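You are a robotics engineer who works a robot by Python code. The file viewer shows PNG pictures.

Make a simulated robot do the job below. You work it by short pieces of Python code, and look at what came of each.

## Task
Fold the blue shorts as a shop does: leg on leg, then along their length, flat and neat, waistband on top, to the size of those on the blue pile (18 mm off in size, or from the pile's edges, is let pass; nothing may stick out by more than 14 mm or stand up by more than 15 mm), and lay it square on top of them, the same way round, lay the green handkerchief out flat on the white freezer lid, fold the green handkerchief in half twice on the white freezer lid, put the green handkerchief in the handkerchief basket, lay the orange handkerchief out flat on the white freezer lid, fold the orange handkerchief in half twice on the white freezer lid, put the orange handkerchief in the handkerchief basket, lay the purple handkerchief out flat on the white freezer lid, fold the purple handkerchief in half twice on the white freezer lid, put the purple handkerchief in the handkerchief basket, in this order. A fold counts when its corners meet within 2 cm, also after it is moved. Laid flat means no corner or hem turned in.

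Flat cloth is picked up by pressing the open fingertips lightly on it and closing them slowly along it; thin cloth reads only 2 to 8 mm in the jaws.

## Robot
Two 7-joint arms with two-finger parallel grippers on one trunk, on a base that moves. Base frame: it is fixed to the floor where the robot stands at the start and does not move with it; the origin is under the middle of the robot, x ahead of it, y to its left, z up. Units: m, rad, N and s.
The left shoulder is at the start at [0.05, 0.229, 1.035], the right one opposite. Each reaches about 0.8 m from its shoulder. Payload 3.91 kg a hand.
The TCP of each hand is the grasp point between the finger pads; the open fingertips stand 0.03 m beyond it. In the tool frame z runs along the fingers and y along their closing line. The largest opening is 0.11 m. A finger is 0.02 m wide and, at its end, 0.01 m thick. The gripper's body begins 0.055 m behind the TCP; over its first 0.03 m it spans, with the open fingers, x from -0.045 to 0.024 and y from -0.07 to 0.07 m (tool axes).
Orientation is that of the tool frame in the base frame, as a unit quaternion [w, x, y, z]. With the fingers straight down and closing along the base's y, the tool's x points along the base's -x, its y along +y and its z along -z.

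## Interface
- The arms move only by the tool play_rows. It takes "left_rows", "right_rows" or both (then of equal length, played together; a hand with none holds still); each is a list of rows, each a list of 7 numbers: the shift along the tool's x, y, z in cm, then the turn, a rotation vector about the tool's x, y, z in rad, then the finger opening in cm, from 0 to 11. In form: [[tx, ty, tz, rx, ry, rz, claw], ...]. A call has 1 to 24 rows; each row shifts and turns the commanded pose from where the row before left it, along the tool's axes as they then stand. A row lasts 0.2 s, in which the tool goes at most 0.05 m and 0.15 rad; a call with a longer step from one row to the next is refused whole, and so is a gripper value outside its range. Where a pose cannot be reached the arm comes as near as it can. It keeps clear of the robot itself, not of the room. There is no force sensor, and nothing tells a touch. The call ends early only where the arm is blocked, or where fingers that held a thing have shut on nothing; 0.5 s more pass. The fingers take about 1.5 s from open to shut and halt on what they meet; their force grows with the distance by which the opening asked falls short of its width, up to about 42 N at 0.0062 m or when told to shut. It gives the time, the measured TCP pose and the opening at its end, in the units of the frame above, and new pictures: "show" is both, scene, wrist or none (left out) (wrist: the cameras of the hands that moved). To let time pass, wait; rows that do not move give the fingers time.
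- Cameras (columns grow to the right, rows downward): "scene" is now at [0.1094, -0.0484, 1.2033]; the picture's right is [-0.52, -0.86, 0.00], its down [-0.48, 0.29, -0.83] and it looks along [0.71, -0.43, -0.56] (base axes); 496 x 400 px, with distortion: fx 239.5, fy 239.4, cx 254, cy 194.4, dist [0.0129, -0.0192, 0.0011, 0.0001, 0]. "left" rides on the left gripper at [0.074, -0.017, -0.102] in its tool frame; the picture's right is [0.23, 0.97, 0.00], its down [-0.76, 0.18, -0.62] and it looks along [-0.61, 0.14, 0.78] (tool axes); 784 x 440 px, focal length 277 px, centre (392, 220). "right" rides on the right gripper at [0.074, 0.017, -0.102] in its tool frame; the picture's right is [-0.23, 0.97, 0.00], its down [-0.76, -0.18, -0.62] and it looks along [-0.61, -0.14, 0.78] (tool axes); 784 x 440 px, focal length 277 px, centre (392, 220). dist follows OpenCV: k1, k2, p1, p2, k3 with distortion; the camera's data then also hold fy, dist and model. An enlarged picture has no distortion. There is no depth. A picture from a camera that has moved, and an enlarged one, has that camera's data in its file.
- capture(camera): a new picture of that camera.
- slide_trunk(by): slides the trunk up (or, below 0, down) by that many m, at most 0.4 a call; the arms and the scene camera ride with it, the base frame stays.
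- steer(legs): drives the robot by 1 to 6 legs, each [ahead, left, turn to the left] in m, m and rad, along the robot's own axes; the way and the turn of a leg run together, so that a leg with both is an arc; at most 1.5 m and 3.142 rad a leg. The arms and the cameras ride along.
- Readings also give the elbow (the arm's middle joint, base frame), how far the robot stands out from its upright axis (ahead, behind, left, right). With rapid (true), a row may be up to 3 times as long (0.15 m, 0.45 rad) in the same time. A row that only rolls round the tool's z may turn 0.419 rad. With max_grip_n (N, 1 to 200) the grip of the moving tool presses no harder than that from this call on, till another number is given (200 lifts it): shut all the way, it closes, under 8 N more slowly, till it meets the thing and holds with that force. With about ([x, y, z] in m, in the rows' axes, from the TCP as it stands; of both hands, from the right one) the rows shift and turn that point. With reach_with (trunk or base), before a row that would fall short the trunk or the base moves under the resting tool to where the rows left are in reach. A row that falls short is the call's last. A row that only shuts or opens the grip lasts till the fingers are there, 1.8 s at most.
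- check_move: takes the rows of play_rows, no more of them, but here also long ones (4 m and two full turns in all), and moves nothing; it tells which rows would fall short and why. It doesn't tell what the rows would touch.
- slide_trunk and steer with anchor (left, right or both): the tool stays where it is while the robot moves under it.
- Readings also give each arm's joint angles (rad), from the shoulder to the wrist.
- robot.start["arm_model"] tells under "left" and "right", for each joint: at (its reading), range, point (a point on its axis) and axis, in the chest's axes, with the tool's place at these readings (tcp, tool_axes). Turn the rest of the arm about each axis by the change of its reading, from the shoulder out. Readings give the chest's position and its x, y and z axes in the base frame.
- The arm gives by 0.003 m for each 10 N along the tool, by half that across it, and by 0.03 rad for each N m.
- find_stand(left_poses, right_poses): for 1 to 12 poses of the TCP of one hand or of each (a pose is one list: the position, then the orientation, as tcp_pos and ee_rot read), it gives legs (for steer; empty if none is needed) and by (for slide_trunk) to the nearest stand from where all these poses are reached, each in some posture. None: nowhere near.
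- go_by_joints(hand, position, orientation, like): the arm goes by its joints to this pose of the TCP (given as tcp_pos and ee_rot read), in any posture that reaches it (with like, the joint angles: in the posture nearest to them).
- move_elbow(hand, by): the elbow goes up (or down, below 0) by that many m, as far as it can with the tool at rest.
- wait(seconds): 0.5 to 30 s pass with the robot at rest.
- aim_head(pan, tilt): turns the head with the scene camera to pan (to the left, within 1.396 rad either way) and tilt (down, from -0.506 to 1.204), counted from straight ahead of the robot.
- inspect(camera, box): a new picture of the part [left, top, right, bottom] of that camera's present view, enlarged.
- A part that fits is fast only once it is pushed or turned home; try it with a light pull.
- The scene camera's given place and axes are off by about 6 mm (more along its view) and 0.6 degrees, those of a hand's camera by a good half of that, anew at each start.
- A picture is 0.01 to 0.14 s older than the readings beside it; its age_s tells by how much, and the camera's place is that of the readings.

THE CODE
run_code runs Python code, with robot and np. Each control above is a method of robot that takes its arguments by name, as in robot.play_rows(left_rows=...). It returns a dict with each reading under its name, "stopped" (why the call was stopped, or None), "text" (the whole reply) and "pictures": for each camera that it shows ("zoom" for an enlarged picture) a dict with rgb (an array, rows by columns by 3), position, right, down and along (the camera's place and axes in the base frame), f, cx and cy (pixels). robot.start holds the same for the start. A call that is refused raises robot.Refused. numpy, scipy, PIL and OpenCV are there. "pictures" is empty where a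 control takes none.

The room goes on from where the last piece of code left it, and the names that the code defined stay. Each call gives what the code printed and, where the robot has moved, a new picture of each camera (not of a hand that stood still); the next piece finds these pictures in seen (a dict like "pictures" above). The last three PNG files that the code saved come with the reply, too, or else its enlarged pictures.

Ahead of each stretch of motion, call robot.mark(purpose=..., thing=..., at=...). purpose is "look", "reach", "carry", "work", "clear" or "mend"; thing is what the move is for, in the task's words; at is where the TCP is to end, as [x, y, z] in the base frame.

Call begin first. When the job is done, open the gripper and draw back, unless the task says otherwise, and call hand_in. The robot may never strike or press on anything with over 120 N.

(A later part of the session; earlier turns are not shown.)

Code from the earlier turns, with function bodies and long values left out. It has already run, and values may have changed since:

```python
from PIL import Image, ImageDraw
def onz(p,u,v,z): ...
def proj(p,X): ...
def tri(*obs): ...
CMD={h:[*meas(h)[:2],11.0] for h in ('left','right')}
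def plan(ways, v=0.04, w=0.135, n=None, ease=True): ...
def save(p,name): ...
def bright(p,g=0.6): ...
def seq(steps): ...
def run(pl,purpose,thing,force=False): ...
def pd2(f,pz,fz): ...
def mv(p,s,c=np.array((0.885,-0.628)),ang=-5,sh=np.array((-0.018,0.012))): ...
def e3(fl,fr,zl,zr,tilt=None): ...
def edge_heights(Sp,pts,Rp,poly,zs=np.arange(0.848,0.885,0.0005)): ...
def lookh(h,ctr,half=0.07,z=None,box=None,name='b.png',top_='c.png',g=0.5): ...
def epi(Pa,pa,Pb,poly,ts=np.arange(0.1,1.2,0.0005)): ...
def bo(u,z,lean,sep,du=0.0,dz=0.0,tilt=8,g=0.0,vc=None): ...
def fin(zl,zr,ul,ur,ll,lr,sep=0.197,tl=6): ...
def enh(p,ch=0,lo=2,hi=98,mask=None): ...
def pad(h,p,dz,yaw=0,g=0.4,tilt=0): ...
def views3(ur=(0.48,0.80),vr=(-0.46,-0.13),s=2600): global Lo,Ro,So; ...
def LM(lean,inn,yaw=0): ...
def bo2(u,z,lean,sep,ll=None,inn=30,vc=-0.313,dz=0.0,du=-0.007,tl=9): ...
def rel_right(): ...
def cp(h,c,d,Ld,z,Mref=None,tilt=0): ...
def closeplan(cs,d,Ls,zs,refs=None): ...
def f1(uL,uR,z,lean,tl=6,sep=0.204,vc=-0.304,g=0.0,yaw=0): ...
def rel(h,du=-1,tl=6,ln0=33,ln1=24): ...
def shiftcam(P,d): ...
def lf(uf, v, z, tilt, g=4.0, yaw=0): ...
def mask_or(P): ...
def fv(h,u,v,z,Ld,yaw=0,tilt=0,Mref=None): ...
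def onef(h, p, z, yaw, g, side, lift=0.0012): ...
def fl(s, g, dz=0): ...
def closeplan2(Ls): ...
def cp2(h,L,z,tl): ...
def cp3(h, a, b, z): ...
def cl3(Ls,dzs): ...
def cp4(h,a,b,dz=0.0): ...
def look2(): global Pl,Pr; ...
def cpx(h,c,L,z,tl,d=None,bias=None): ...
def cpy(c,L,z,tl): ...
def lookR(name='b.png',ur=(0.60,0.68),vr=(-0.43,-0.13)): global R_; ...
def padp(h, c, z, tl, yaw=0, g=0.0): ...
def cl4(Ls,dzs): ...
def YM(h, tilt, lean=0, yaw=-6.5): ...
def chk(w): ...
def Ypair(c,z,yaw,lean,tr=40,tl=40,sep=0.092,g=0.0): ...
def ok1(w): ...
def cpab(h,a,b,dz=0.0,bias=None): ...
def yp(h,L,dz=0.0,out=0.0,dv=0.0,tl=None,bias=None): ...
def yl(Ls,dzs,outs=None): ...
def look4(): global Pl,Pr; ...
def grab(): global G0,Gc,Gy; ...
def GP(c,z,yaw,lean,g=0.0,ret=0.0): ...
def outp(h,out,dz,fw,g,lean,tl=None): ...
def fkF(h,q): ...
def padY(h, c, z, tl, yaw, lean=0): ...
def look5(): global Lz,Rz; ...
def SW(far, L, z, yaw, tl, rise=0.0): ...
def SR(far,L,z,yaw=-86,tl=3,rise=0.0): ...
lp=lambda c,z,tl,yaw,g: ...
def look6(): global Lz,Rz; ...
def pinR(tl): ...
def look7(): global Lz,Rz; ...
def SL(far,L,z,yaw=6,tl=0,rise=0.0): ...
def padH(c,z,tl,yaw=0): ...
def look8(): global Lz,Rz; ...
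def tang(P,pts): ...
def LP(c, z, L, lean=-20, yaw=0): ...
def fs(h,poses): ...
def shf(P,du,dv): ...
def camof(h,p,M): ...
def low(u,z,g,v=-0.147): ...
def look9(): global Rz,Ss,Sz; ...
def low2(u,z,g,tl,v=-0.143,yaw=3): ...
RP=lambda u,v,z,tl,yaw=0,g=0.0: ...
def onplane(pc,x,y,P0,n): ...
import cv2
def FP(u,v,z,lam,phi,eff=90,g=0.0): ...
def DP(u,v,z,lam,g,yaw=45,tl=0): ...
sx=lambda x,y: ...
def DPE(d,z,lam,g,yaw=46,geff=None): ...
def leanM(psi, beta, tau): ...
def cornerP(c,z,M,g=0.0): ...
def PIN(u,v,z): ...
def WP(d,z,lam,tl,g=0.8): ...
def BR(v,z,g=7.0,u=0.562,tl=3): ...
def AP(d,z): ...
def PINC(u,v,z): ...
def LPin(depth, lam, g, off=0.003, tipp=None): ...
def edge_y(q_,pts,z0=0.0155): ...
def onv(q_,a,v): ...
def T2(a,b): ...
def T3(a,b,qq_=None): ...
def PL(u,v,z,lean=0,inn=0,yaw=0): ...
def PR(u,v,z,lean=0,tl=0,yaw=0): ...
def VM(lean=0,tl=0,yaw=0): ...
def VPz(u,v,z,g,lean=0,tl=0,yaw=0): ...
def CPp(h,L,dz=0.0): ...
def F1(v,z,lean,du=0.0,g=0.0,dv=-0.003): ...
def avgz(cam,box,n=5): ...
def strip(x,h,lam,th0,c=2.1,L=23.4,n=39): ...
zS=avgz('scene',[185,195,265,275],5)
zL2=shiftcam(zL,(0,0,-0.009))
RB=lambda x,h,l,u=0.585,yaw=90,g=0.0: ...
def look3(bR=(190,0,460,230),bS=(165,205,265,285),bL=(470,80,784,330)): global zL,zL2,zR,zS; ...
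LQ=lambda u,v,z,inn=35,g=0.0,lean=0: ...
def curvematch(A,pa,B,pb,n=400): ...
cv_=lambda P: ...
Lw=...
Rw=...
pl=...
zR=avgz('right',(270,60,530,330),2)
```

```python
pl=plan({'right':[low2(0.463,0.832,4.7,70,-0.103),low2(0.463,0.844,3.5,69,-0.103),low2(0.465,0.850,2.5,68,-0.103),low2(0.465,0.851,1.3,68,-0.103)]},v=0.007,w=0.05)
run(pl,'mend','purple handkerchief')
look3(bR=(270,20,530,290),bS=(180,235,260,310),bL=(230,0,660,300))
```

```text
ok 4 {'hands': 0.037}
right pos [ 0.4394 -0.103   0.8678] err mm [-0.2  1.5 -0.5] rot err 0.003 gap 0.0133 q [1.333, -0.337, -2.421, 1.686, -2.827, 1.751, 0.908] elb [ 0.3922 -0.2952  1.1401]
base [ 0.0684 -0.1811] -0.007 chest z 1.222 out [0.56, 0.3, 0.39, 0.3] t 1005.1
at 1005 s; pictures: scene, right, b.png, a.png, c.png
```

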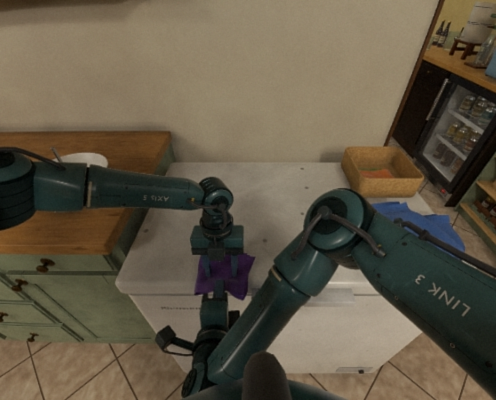

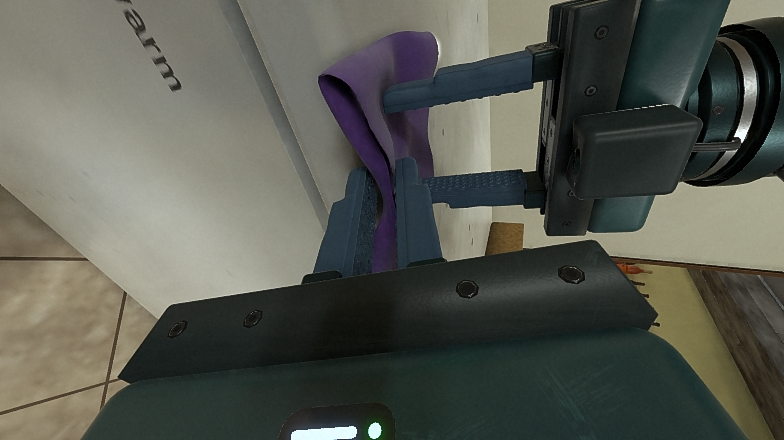

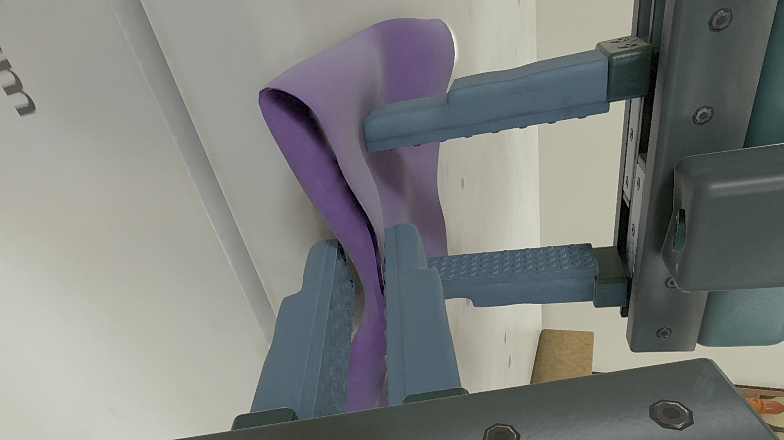

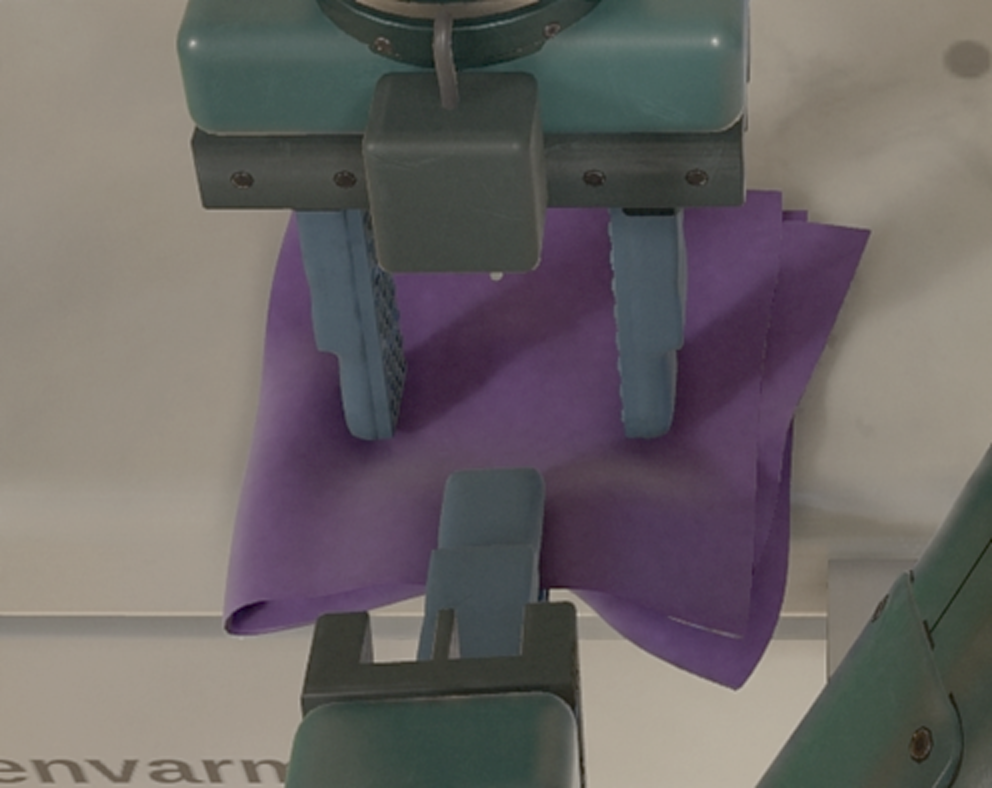

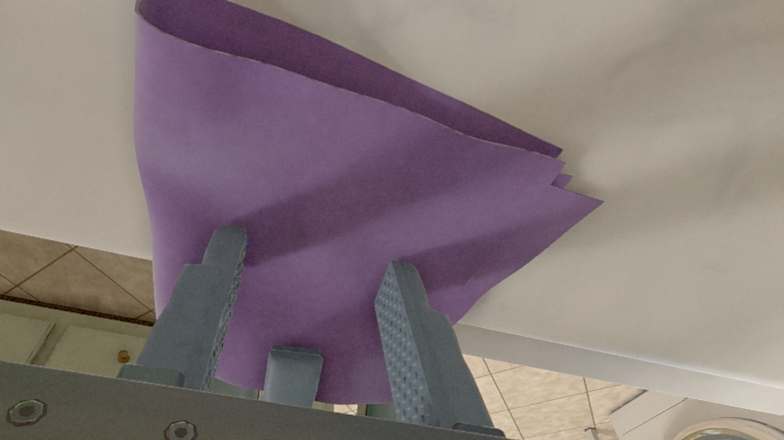

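```python
w=low2(0.465,0.852,0.3,68,-0.103)
pl={'right':[(w[0],w[1],0.5),(w[0],w[1],0.0)]}
run(pl,'mend','purple handkerchief')
look3(bR=(270,20,530,290),bS=(180,235,260,310),bL=(230,0,660,300))
```

```text
ok 2 {'hands': 0.044}
right pos [ 0.4379 -0.1033  0.8643] err mm [ 0.2  1.2 -0.3] rot err 0.004 gap 0.0026 q [1.321, -0.34, -2.429, 1.676, -2.833, 1.752, 0.913] elb [ 0.3909 -0.2944  1.1361]
base [ 0.0684 -0.1811] -0.007 chest z 1.2221 out [0.56, 0.3, 0.39, 0.3] t 1005.9
at 1006 s; pictures: scene, right, b.png, a.png, c.png
```

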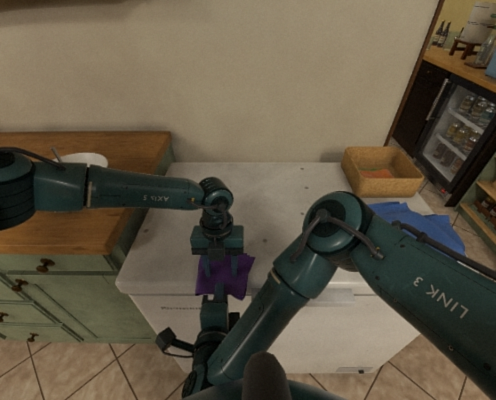

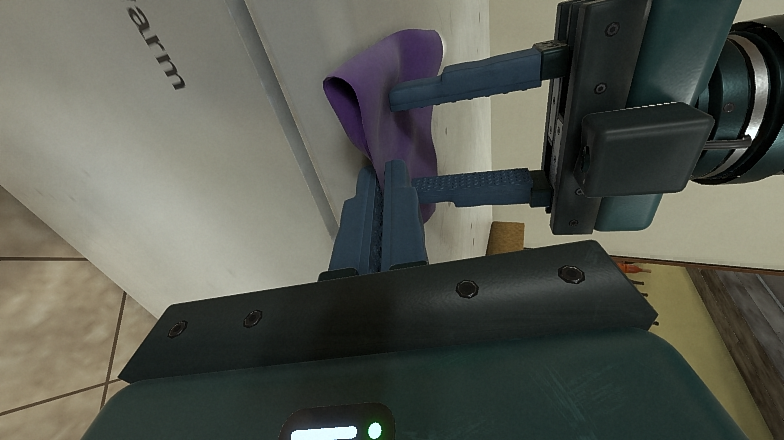

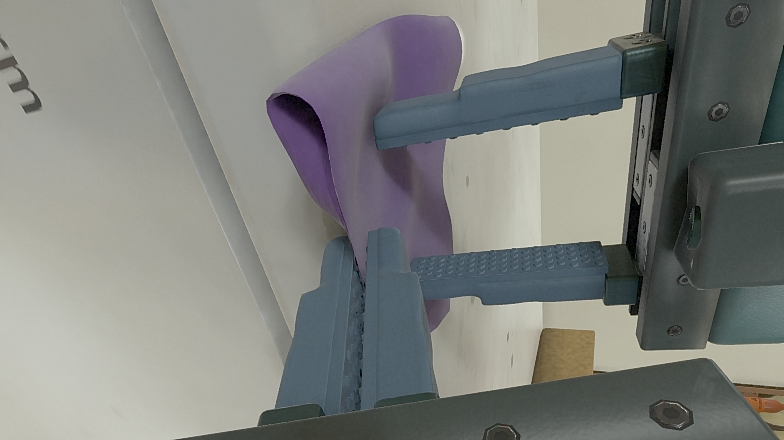

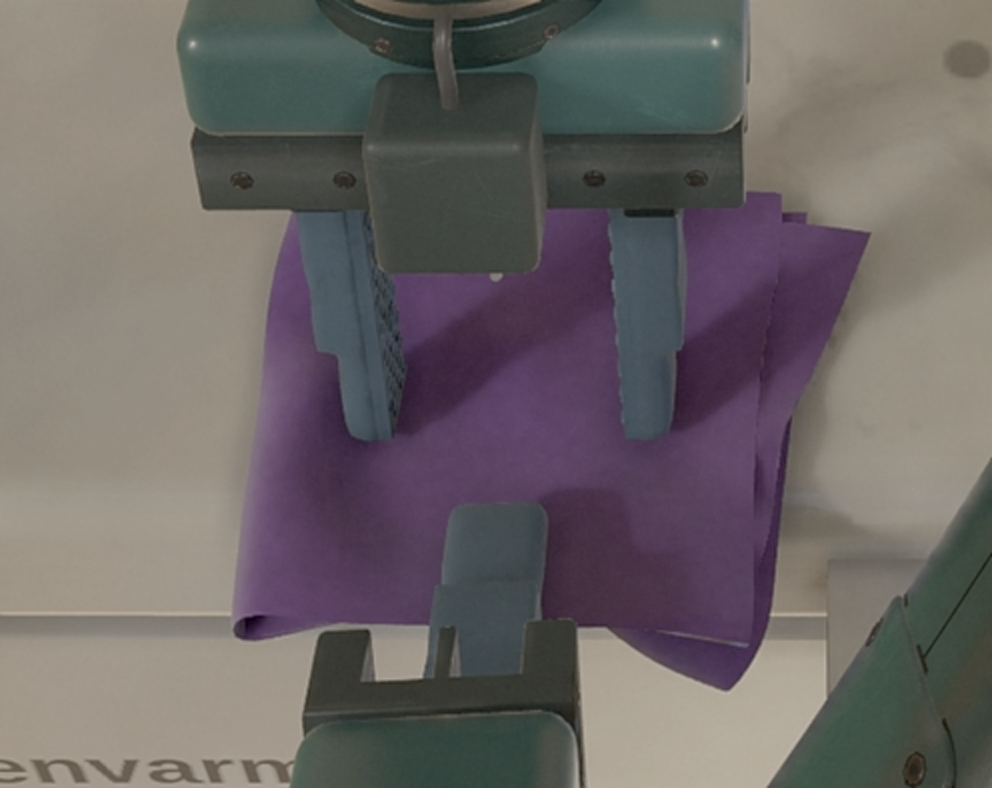

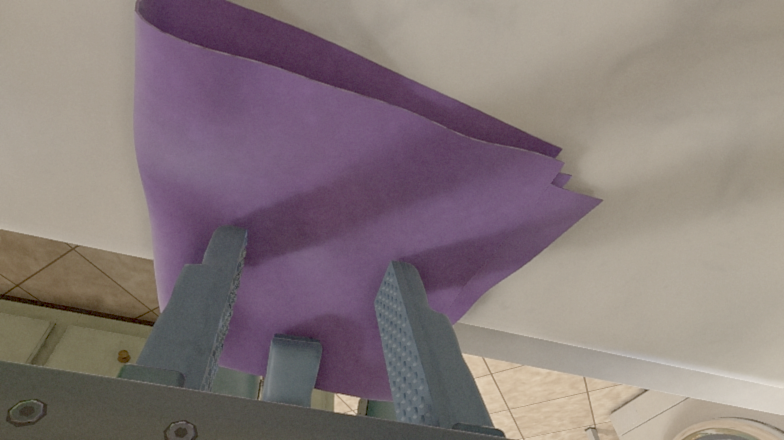

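```python
zz=avgz('right',(345,140,415,230),4);save(bright(zz,0.45),'b.png')
print([proj(zz,CMD['right'][0]+CMD['right'][1]@np.array([x_,0,0.03-d])).round()[0] for x_ in (0.01,) for d in (0,0.005,0.01,0.015,0.02)])
print([proj(zz,CMD['right'][0]+CMD['right'][1]@np.array([x_,0,0.03-d])).round()[0] for x_ in (-0.01,) for d in (0,0.005,0.01,0.015,0.02)])
```

```text
[array([396., 126.]), array([394., 149.]), array([393., 173.]), array([391., 198.]), array([389., 225.])]
[array([440., 279.]), array([440., 303.]), array([440., 330.]), array([440., 357.]), array([439., 386.])]
at 1006 s; pictures: b.png
```

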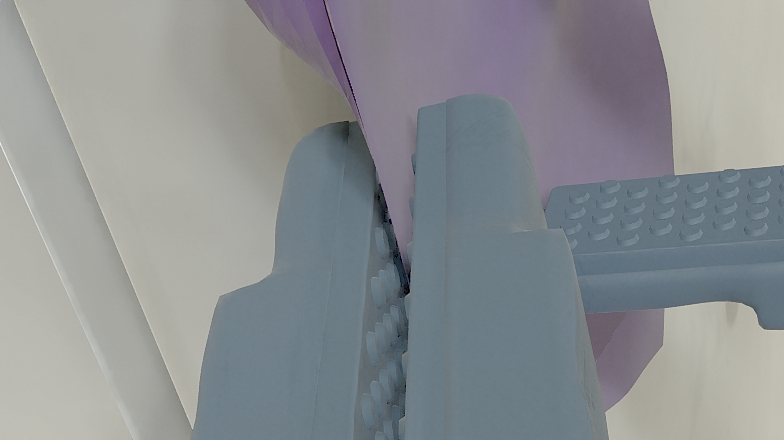

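```python
R0=tuple(CMD['right'])
pl=plan({'left':[LP((0.513,-0.103),0.88,0.061,-10),LP((0.56,-0.06),0.925,0.055,-6),LP((0.61,-0.01),0.95,0.05,0)],'right':[R0,RP(0.470,-0.103,0.864,66,3),RP(0.484,-0.103,0.895,57,3)]},v=0.025,w=0.1)
run(pl,'mend','purple handkerchief')
look3(bR=(230,0,530,260),bS=(180,225,260,305),bL=(380,80,720,330))
```

```text
ok 8 {'hands': 0.047}
left pos [ 0.6105 -0.0095  0.9801] err mm [0.5 0.5 0.1] rot err 0.004 gap 0.0391 q [1.674, 0.527, -1.908, 1.367, -1.421, 1.311, 0.805] elb [0.3952 0.1877 1.2441]
right pos [ 0.4586 -0.1035  0.9106] err mm [-0.3  0.8 -0.7] rot err 0.004 gap 0.0026 q [1.496, -0.216, -2.232, 1.815, -2.656, 1.606, 0.766] elb [ 0.4134 -0.3281  1.187 ]
base [ 0.0684 -0.1811] -0.007 chest z 1.222 out [0.64, 0.3, 0.44, 0.3] t 1008.2
at 1008 s; pictures: scene, right, left, b.png, a.png, c.png
```

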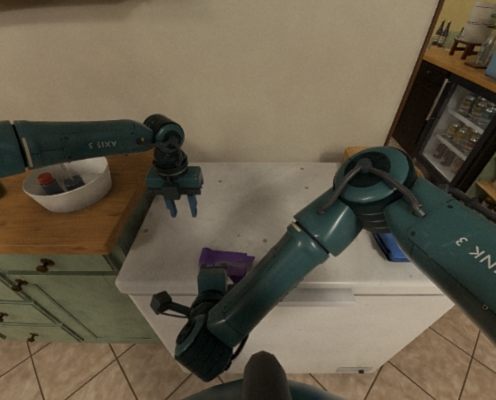

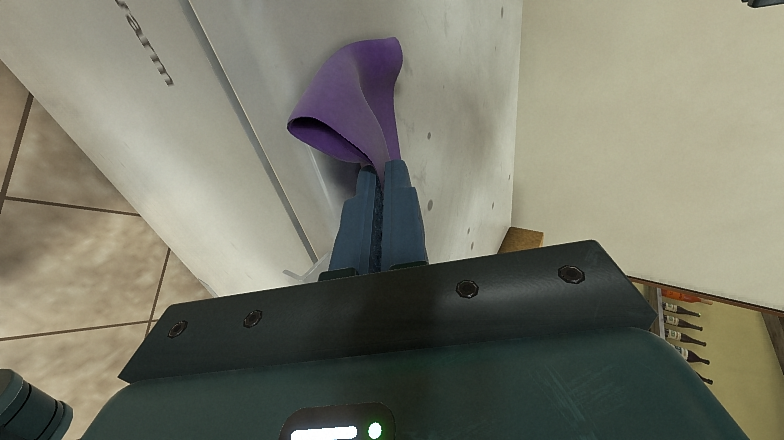

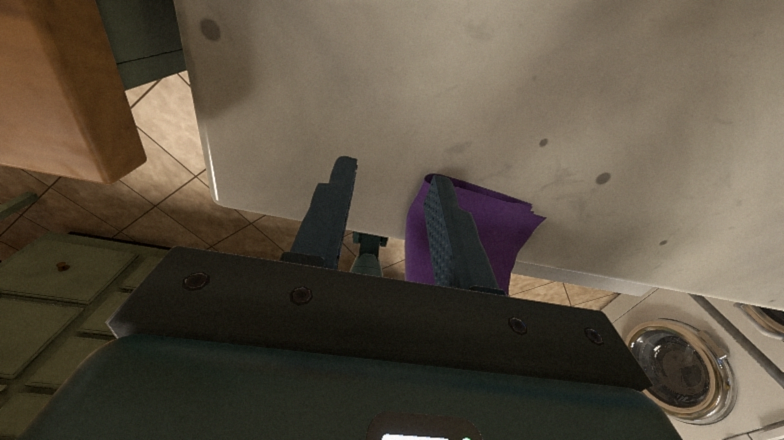

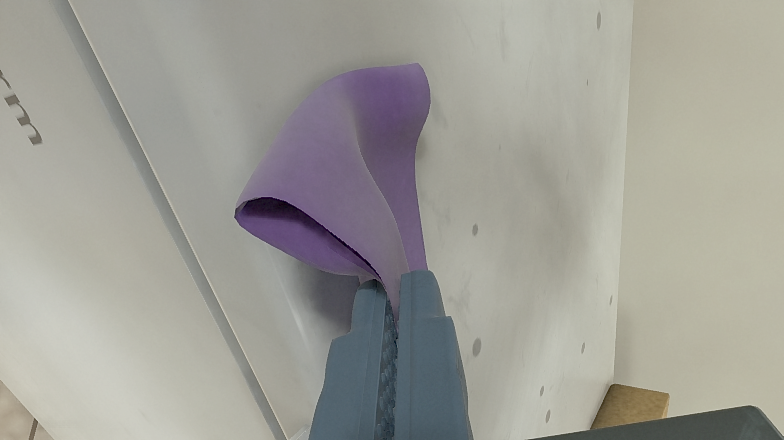

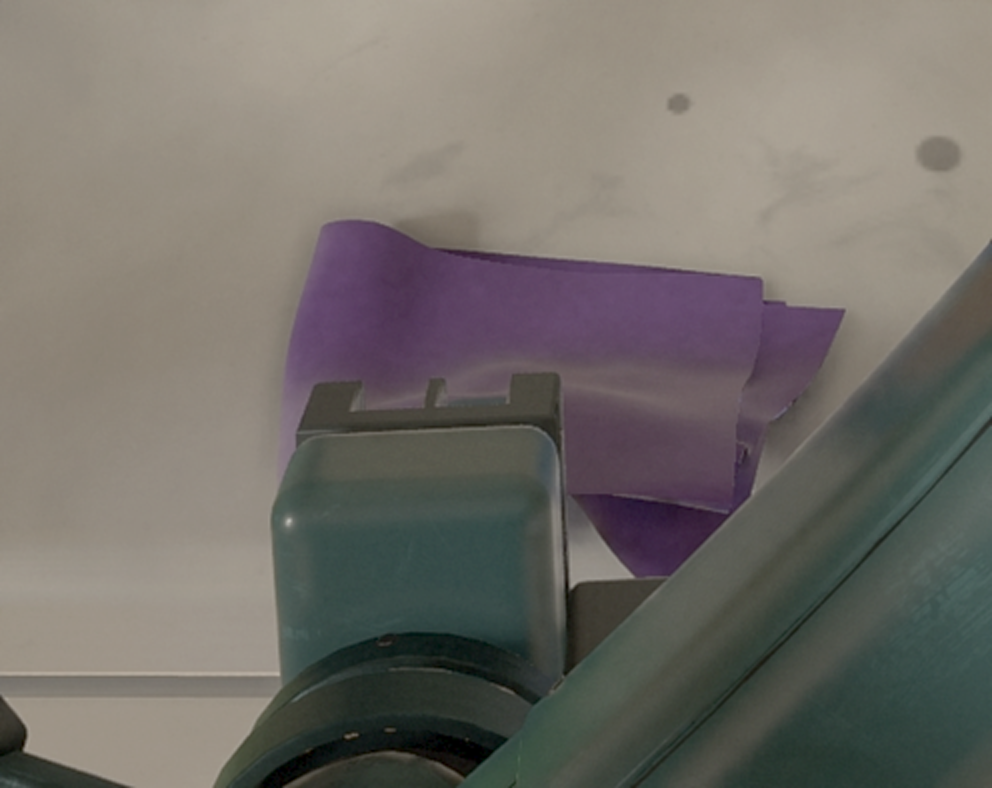

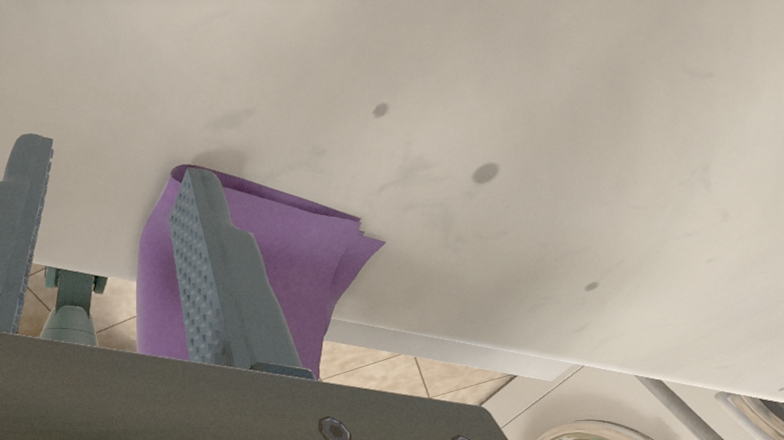

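```python
pl=plan({'left':[LP((0.64,0.005),0.955,0.05,2),LP((0.67,0.02),0.96,0.05,4),LP((0.69,0.03),0.96,0.05,5)],'right':[RP(0.513,-0.105,0.943,44,3),RP(0.55,-0.11,0.983,31,3),RP(0.60,-0.12,0.992,22,2)]},v=0.028,w=0.1)
run(pl,'mend','purple handkerchief')
look3(bR=(200,0,520,260),bS=(170,170,280,280),bL=(400,140,784,400))
```

```text
ok 7 {'hands': 0.045}
left pos [0.6963 0.0296 0.9906] err mm [-0.1 -0.4 -0.1] rot err 0.002 gap 0.0391 q [1.621, 0.407, -1.862, 0.923, -1.408, 1.309, 0.501] elb [0.4104 0.153  1.231 ]
right pos [ 0.5877 -0.1192  1.0189] err mm [-1.1  1.2 -0.9] rot err 0.009 gap 0.0026 q [1.681, 0.038, -1.801, 1.396, -1.81, 1.274, -0.18] elb [ 0.4244 -0.4026  1.2519]
base [ 0.0684 -0.1811] -0.007 chest z 1.222 out [0.72, 0.3, 0.4, 0.3] t 1010.2
at 1012 s; pictures: scene, right, left, b.png, a.png, c.png
```

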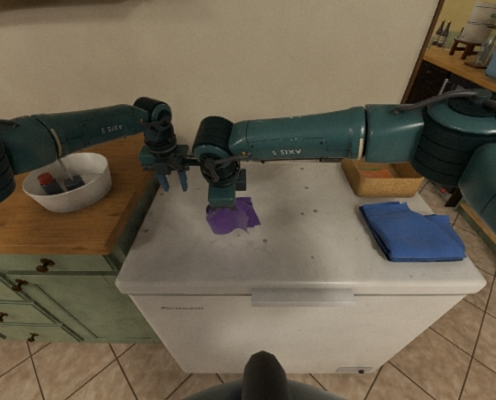

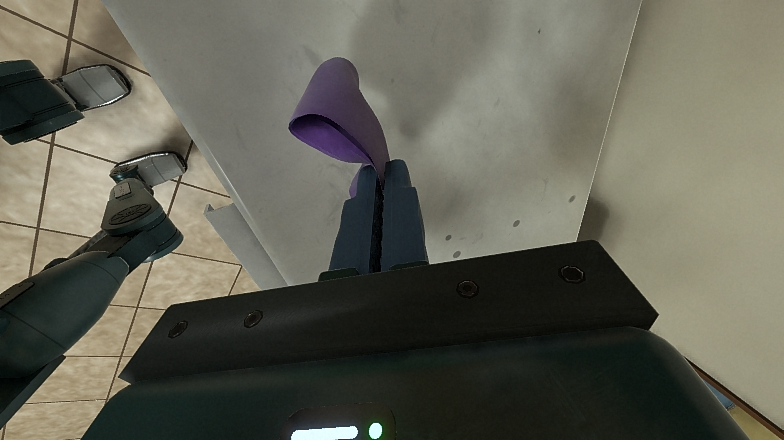

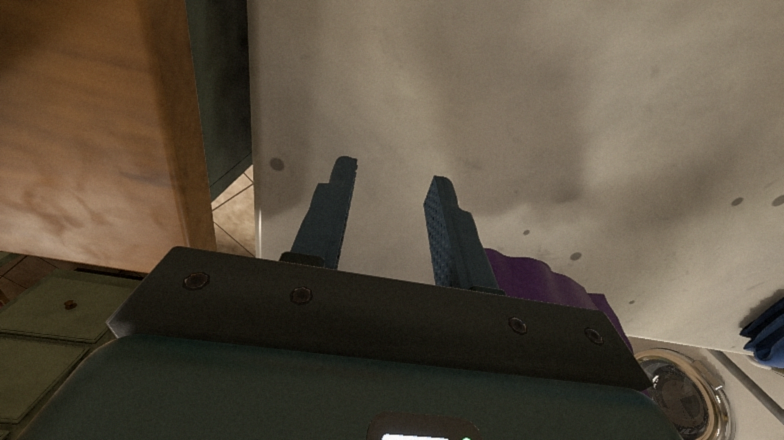

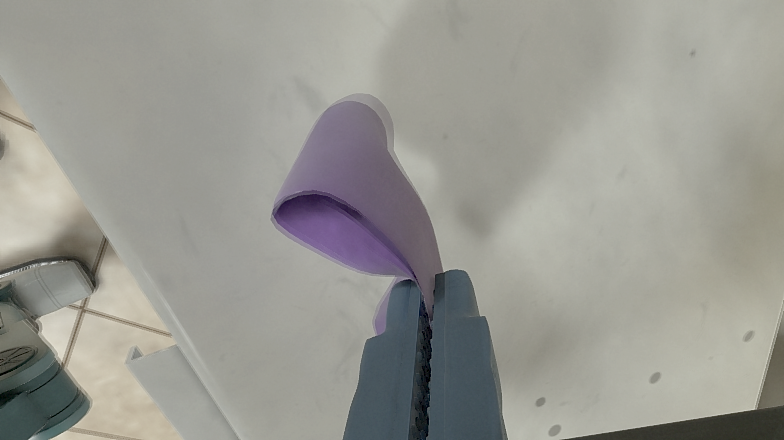

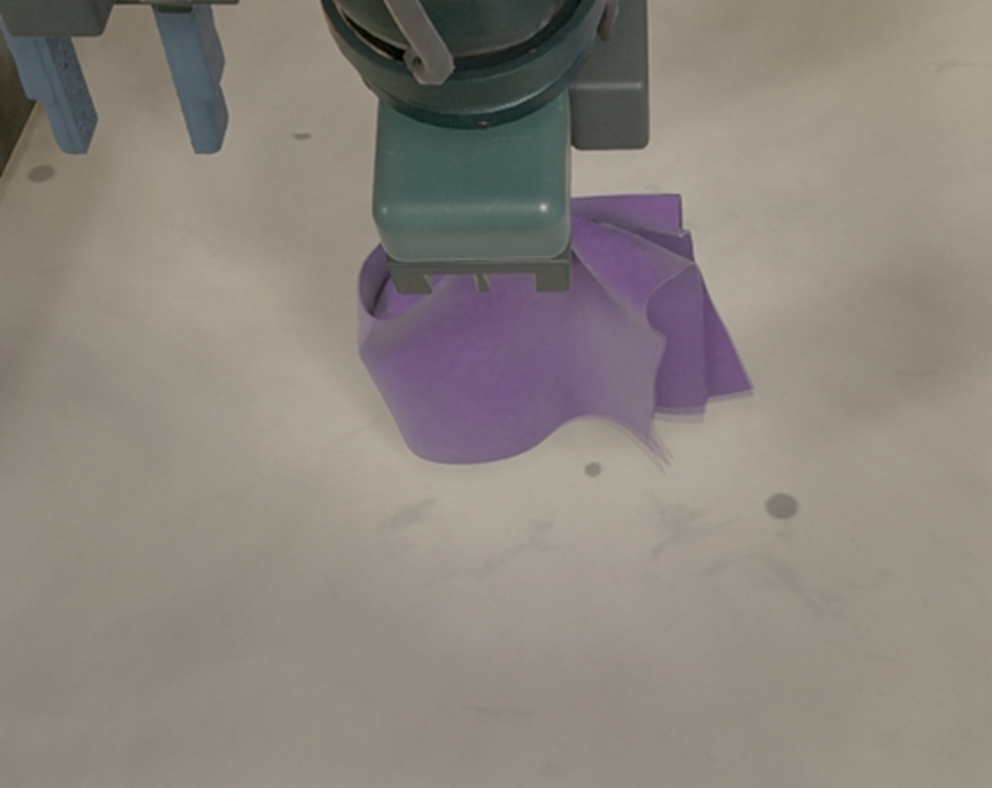

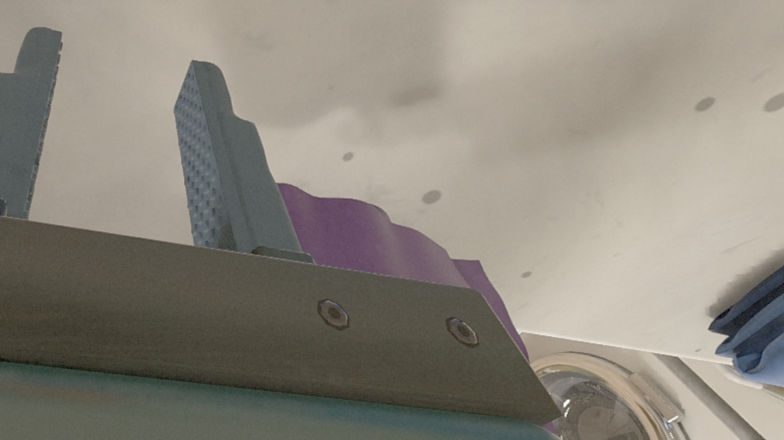

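```python
look3(bR=(270,40,430,220),bS=(195,185,275,245),bL=(460,220,660,360))
```

```text
at 1012 s; pictures: b.png, a.png, c.png
```

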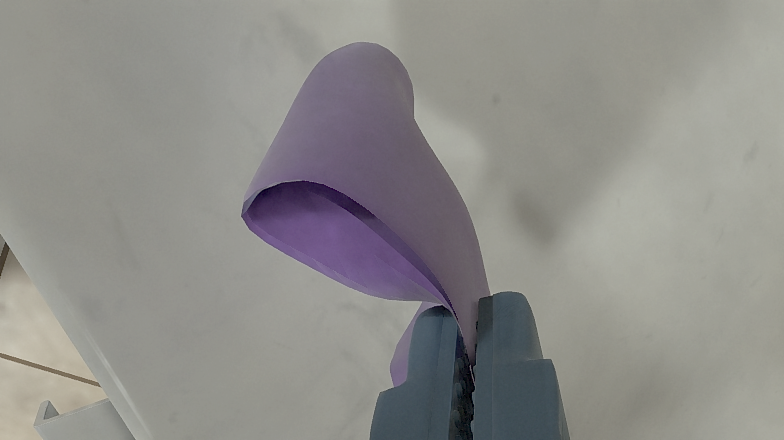

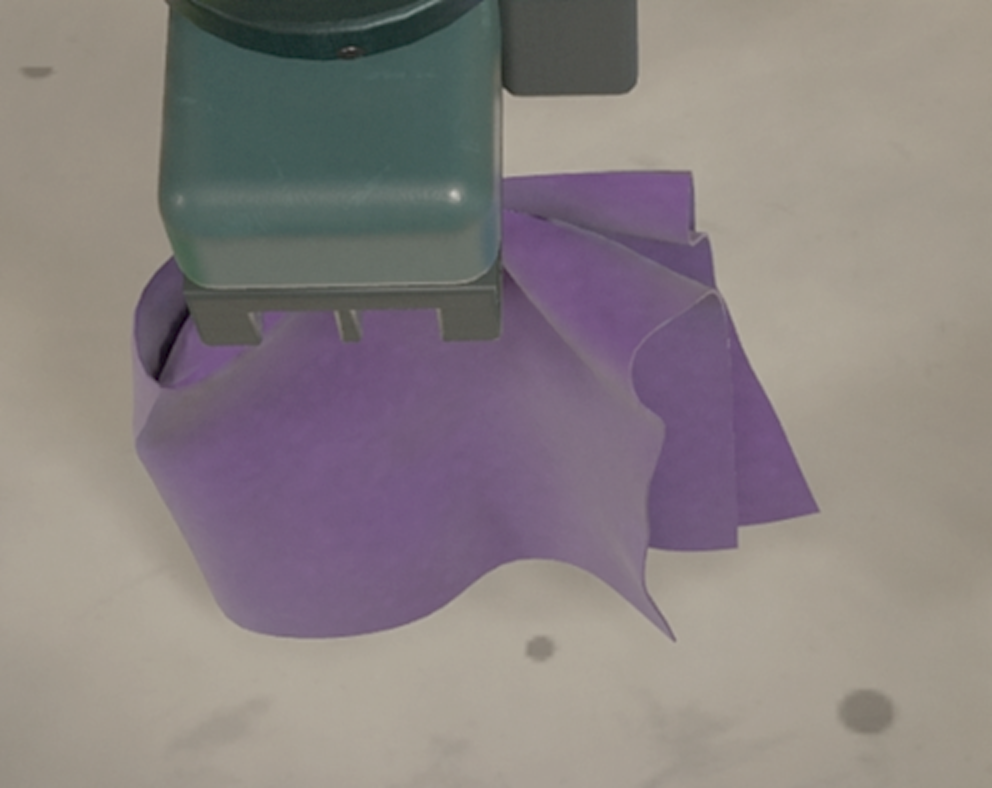

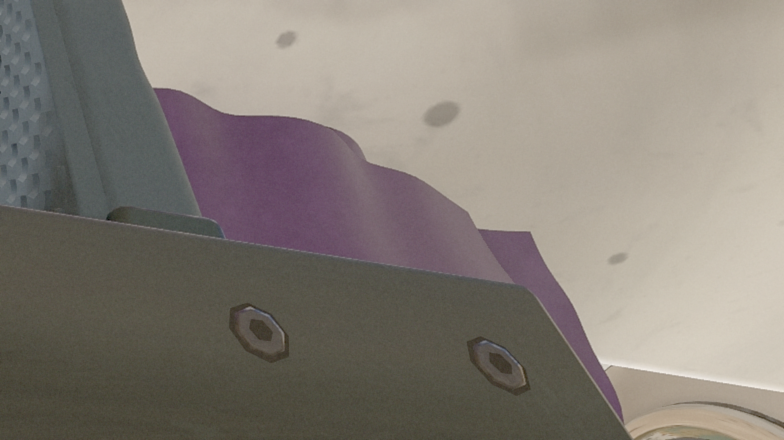

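```python
tips=CMD['right'][0]+0.03*CMD['right'][1][:,2];print(tips)
print('c3',tri((zL2,530,232),(zS,410,255.5)))
for n,a in [('c1',(676,640)),('c2',(737,547)),('c3',(820,511)),('bottom left',(230,620)),('bottom mid',(400,630)),('wave',(530,558)),('near tail',(715,292)),('near top',(690,171))]:
    print(n,[(onz(zS,a[0]/2,a[1]/2,z_).round(3),round(np.linalg.norm(onz(zS,a[0]/2,a[1]/2,z_)-tips),3)) for z_ in ((0.875,0.885,0.895,0.905) if 'near' not in n else (0.97,0.98,0.99,1.0))])
for z_ in (0.875,0.885,0.895): print('c4',onz(zL2,470,213,z_),proj(zS,onz(zL2,470,213,z_))*2)
```

```text
[ 0.6   -0.12   0.992]
c3 (array([ 0.6059, -0.2027,  0.9067]), [0.0014, 0.0014])
c1 [(array([ 0.596, -0.171,  0.875]), np.float64(0.128)), (array([ 0.588, -0.171,  0.885]), np.float64(0.119)), (array([ 0.58 , -0.171,  0.895]), np.float64(0.112)), (array([ 0.571, -0.172,  0.905]), np.float64(0.105))]
c2 [(array([ 0.622, -0.184,  0.875]), np.float64(0.135)), (array([ 0.613, -0.184,  0.885]), np.float64(0.126)), (array([ 0.605, -0.184,  0.895]), np.float64(0.116)), (array([ 0.596, -0.184,  0.905]), np.float64(0.108))]
c3 [(array([ 0.633, -0.203,  0.875]), np.float64(0.147)), (array([ 0.624, -0.203,  0.885]), np.float64(0.137)), (array([ 0.615, -0.202,  0.895]), np.float64(0.128)), (array([ 0.606, -0.202,  0.905]), np.float64(0.12))]
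bottom left [(array([ 0.602, -0.074,  0.875]), np.float64(0.126)), (array([ 0.594, -0.076,  0.885]), np.float64(0.116)), (array([ 0.586, -0.078,  0.895]), np.float64(0.107)), (array([ 0.577, -0.08 ,  0.905]), np.float64(0.098))]
bottom mid [(array([ 0.599, -0.111,  0.875]), np.float64(0.117)), (array([ 0.591, -0.113,  0.885]), np.float64(0.108)), (array([ 0.583, -0.114,  0.895]), np.float64(0.099)), (array([ 0.574, -0.115,  0.905]), np.float64(0.091))]
wave [(array([ 0.619, -0.138,  0.875]), np.float64(0.12)), (array([ 0.611, -0.139,  0.885]), np.float64(0.109)), (array([ 0.602, -0.14 ,  0.895]), np.float64(0.099)), (array([ 0.593, -0.141,  0.905]), np.float64(0.09))]
near tail [(array([ 0.606, -0.18 ,  0.97 ]), np.float64(0.064)), (array([ 0.595, -0.18 ,  0.98 ]), np.float64(0.061)), (array([ 0.585, -0.18 ,  0.99 ]), np.float64(0.062)), (array([ 0.575, -0.18 ,  1.   ]), np.float64(0.065))]
near top [(array([ 0.641, -0.175,  0.97 ]), np.float64(0.072)), (array([ 0.63 , -0.175,  0.98 ]), np.float64(0.064)), (array([ 0.619, -0.175,  0.99 ]), np.float64(0.058)), (array([ 0.608, -0.175,  1.   ]), np.float64(0.056))]
c4 [ 0.5827 -0.2209  0.875 ] [[910.3883 687.6696]]
c4 [ 0.5912 -0.2083  0.885 ] [[850.863  626.2767]]
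c4 [ 0.5997 -0.1957  0.895 ] [[791.2926 564.8374]]
at 1012 s; pictures: none, as the robot has not moved
```

```python
Lq=LP((0.66,0.085),0.975,0.04,5)
pl=plan({'left':[LP((0.68,0.06),0.968,0.046,5),Lq,Lq,Lq],'right':[RP(0.66,-0.122,0.985,33,2),RP(0.693,-0.122,0.966,42,2),RP(0.675,-0.12,0.951,46,2),RP(0.635,-0.118,0.937,48,2)]},v=0.022,w=0.1)
run(pl,'mend','purple handkerchief')
look3(bR=(200,0,520,260),bS=(185,175,285,260),bL=(400,60,784,340))
```

```text
ok 8 {'hands': 0.029}
left pos [0.6667 0.0848 1.0057] err mm [ 0.4 -0.2  0. ] rot err 0.003 gap 0.0293 q [1.679, 0.62, -1.871, 1.152, -1.436, 1.312, 0.517] elb [0.3817 0.2115 1.245 ]
right pos [ 0.6127 -0.1181  0.956 ] err mm [-0.   0.7 -1.1] rot err 0.002 gap 0.0026 q [1.581, -0.014, -2.039, 1.48, -2.438, 1.173, 0.279] elb [ 0.425  -0.3887  1.217 ]
base [ 0.0684 -0.1811] -0.007 chest z 1.2222 out [0.69, 0.3, 0.46, 0.3] t 1013.9
at 1014 s; pictures: scene, right, left, b.png, a.png, c.png
```

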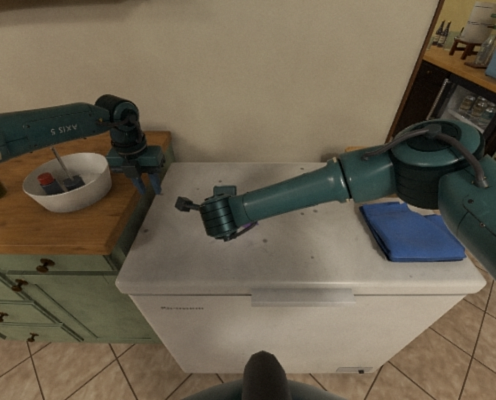

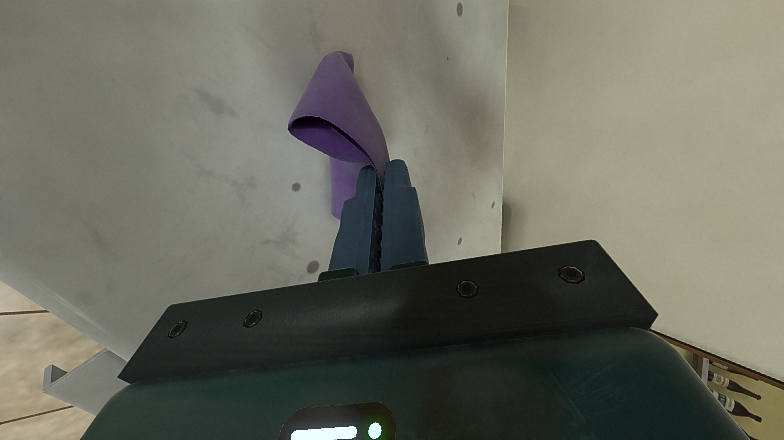

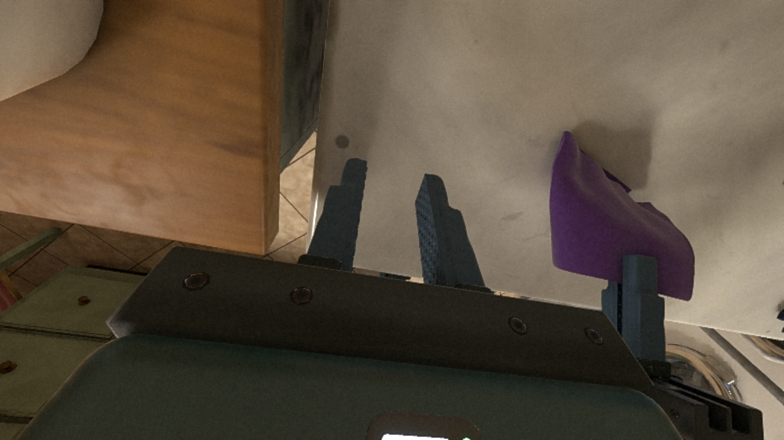

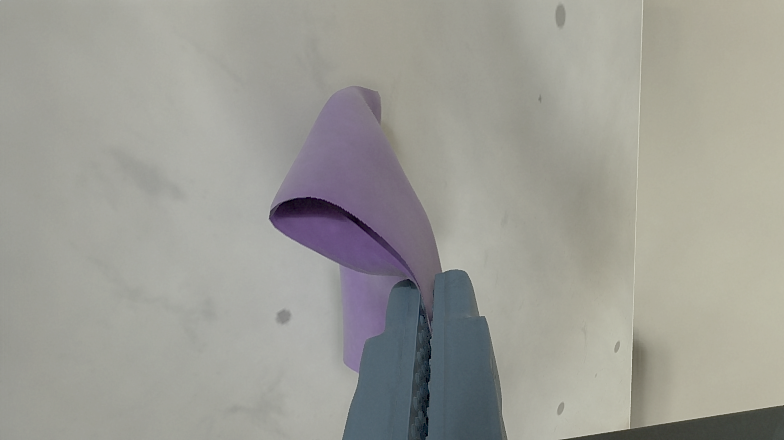

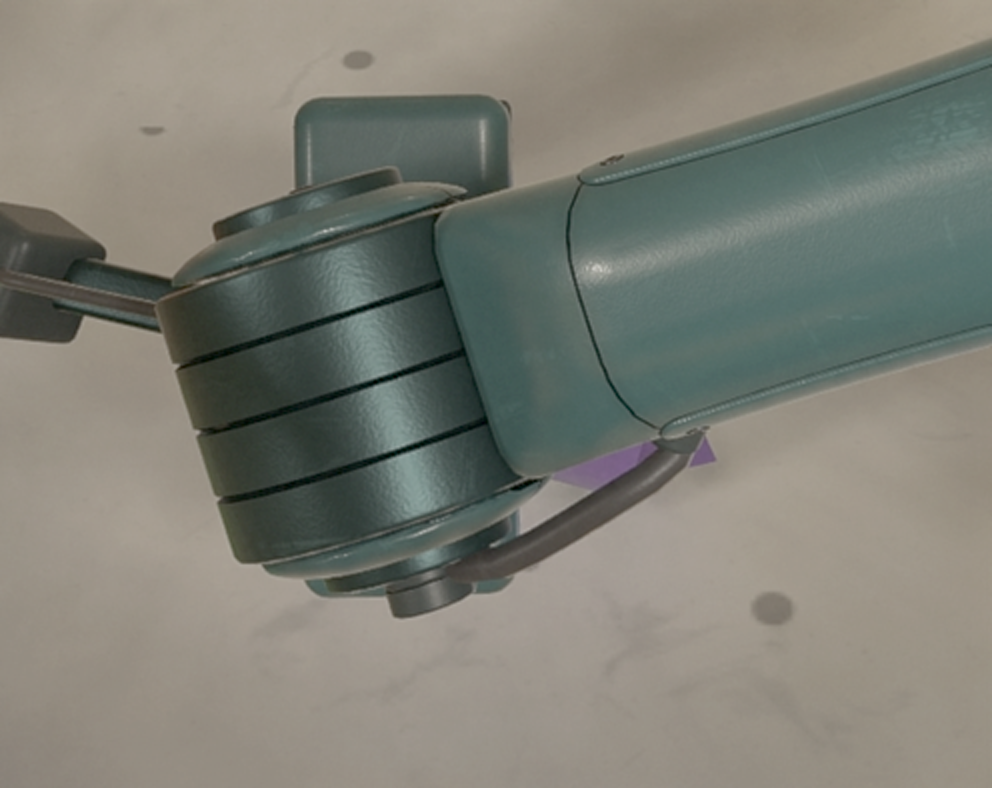

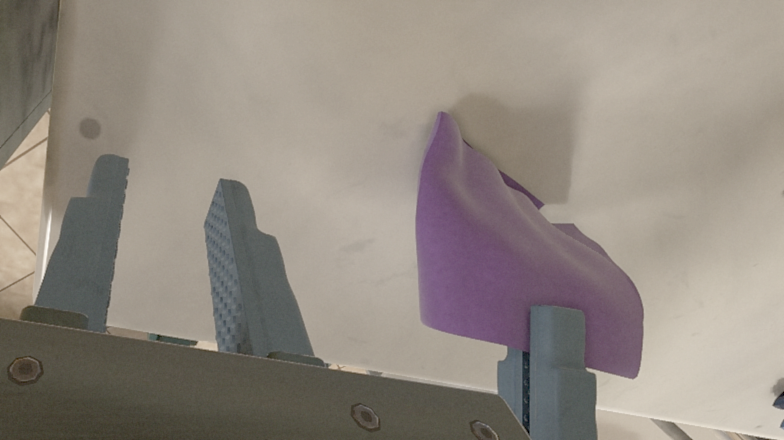

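```python
zR=avgz('right',(290,120,400,240),3);save(bright(zR,0.5),'b.png')
zL=avgz('left',(540,110,710,310),3);save(bright(zL,0.45),'c.png');zL2=shiftcam(zL,(0,0,-0.009))
zS=avgz('scene',(228,212,268,244),5);Image.fromarray(cv2.resize(bright(zS,0.5)['rgb'],None,fx=2,fy=2,interpolation=cv2.INTER_CUBIC)).save('a.png')
```

```text
at 1014 s; pictures: b.png, c.png, a.png
```

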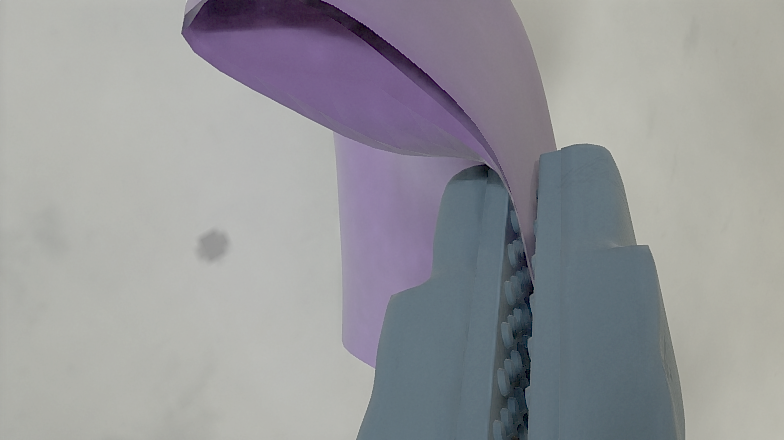

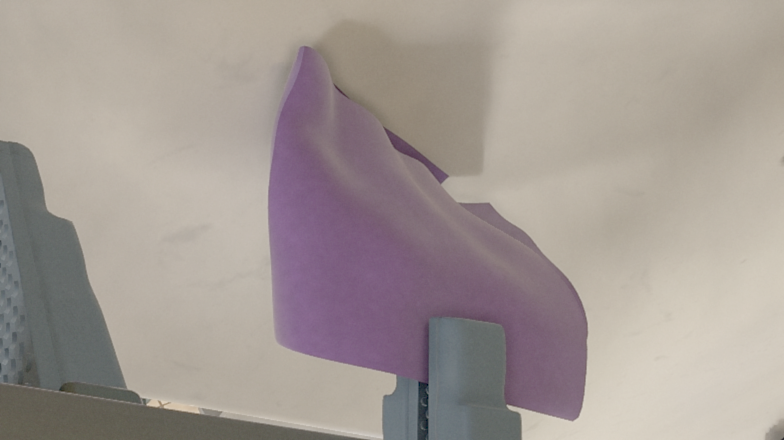

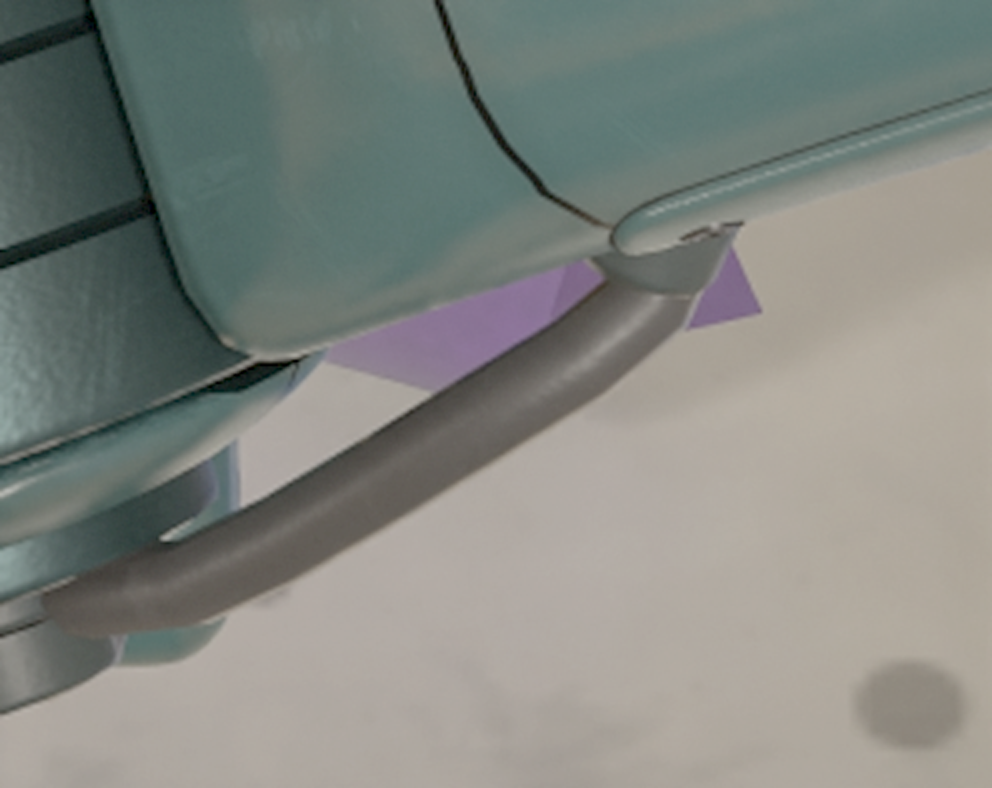

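```python
print('c1',onz(zL2,447,178,0.848),'edge',onz(zL2,385,128,0.848),onz(zL2,335,85,0.848),'crease end',onz(zL2,303,46,0.852))
for z_ in (0.85,0.86): print('belly',onz(zR,343,345,z_),onz(zR,335,135,z_),onz(zR,375,365,z_))
print('c3',tri((zL2,490,203),(zS,381,156.5)))
```

```text
c1 [ 0.6586 -0.1784  0.848 ] edge [ 0.6746 -0.1326  0.848 ] [ 0.6875 -0.0982  0.848 ] crease end [ 0.7001 -0.0721  0.852 ]
belly [ 0.6391 -0.173   0.85  ] [ 0.6566 -0.1274  0.85  ] [ 0.6449 -0.1831  0.85  ]
belly [ 0.6344 -0.1664  0.86  ] [ 0.651  -0.1232  0.86  ] [ 0.6399 -0.1759  0.86  ]
c3 (array([ 0.6523, -0.1987,  0.8544]), [0.0021, 0.0021])
at 1014 s; pictures: none, as the robot has not moved
```

```python
pl=plan({'right':[RP(0.60,-0.117,0.926,49,2),RP(0.568,-0.116,0.905,50,2),RP(0.545,-0.115,0.884,50,2)],'left':[LP((0.65,0.075),0.972,0.04,5),LP((0.635,0.055),0.965,0.04,4),LP((0.62,0.035),0.955,0.04,3)]},v=0.017,w=0.1)
run(pl,'mend','purple handkerchief')
look3(bR=(200,0,520,260),bS=(185,205,275,285),bL=(400,60,784,340))
```

```text
ok 7 {'hands': 0.086}
right pos [ 0.5214 -0.1149  0.9024] err mm [-0.6  0.9 -0.9] rot err 0.004 gap 0.0026 q [1.48, -0.07, -2.14, 1.684, -2.613, 1.377, 0.552] elb [ 0.4213 -0.3719  1.183 ]
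left pos [0.6279 0.0349 0.9849] err mm [ 0.5 -0.1 -0.5] rot err 0.005 gap 0.0293 q [1.688, 0.609, -1.918, 1.349, -1.45, 1.279, 0.717] elb [0.3836 0.209  1.246 ]
base [ 0.0685 -0.1812] -0.007 chest z 1.2217 out [0.65, 0.3, 0.46, 0.3] t 1016.1
at 1016 s; pictures: scene, right, left, b.png, a.png, c.png
```

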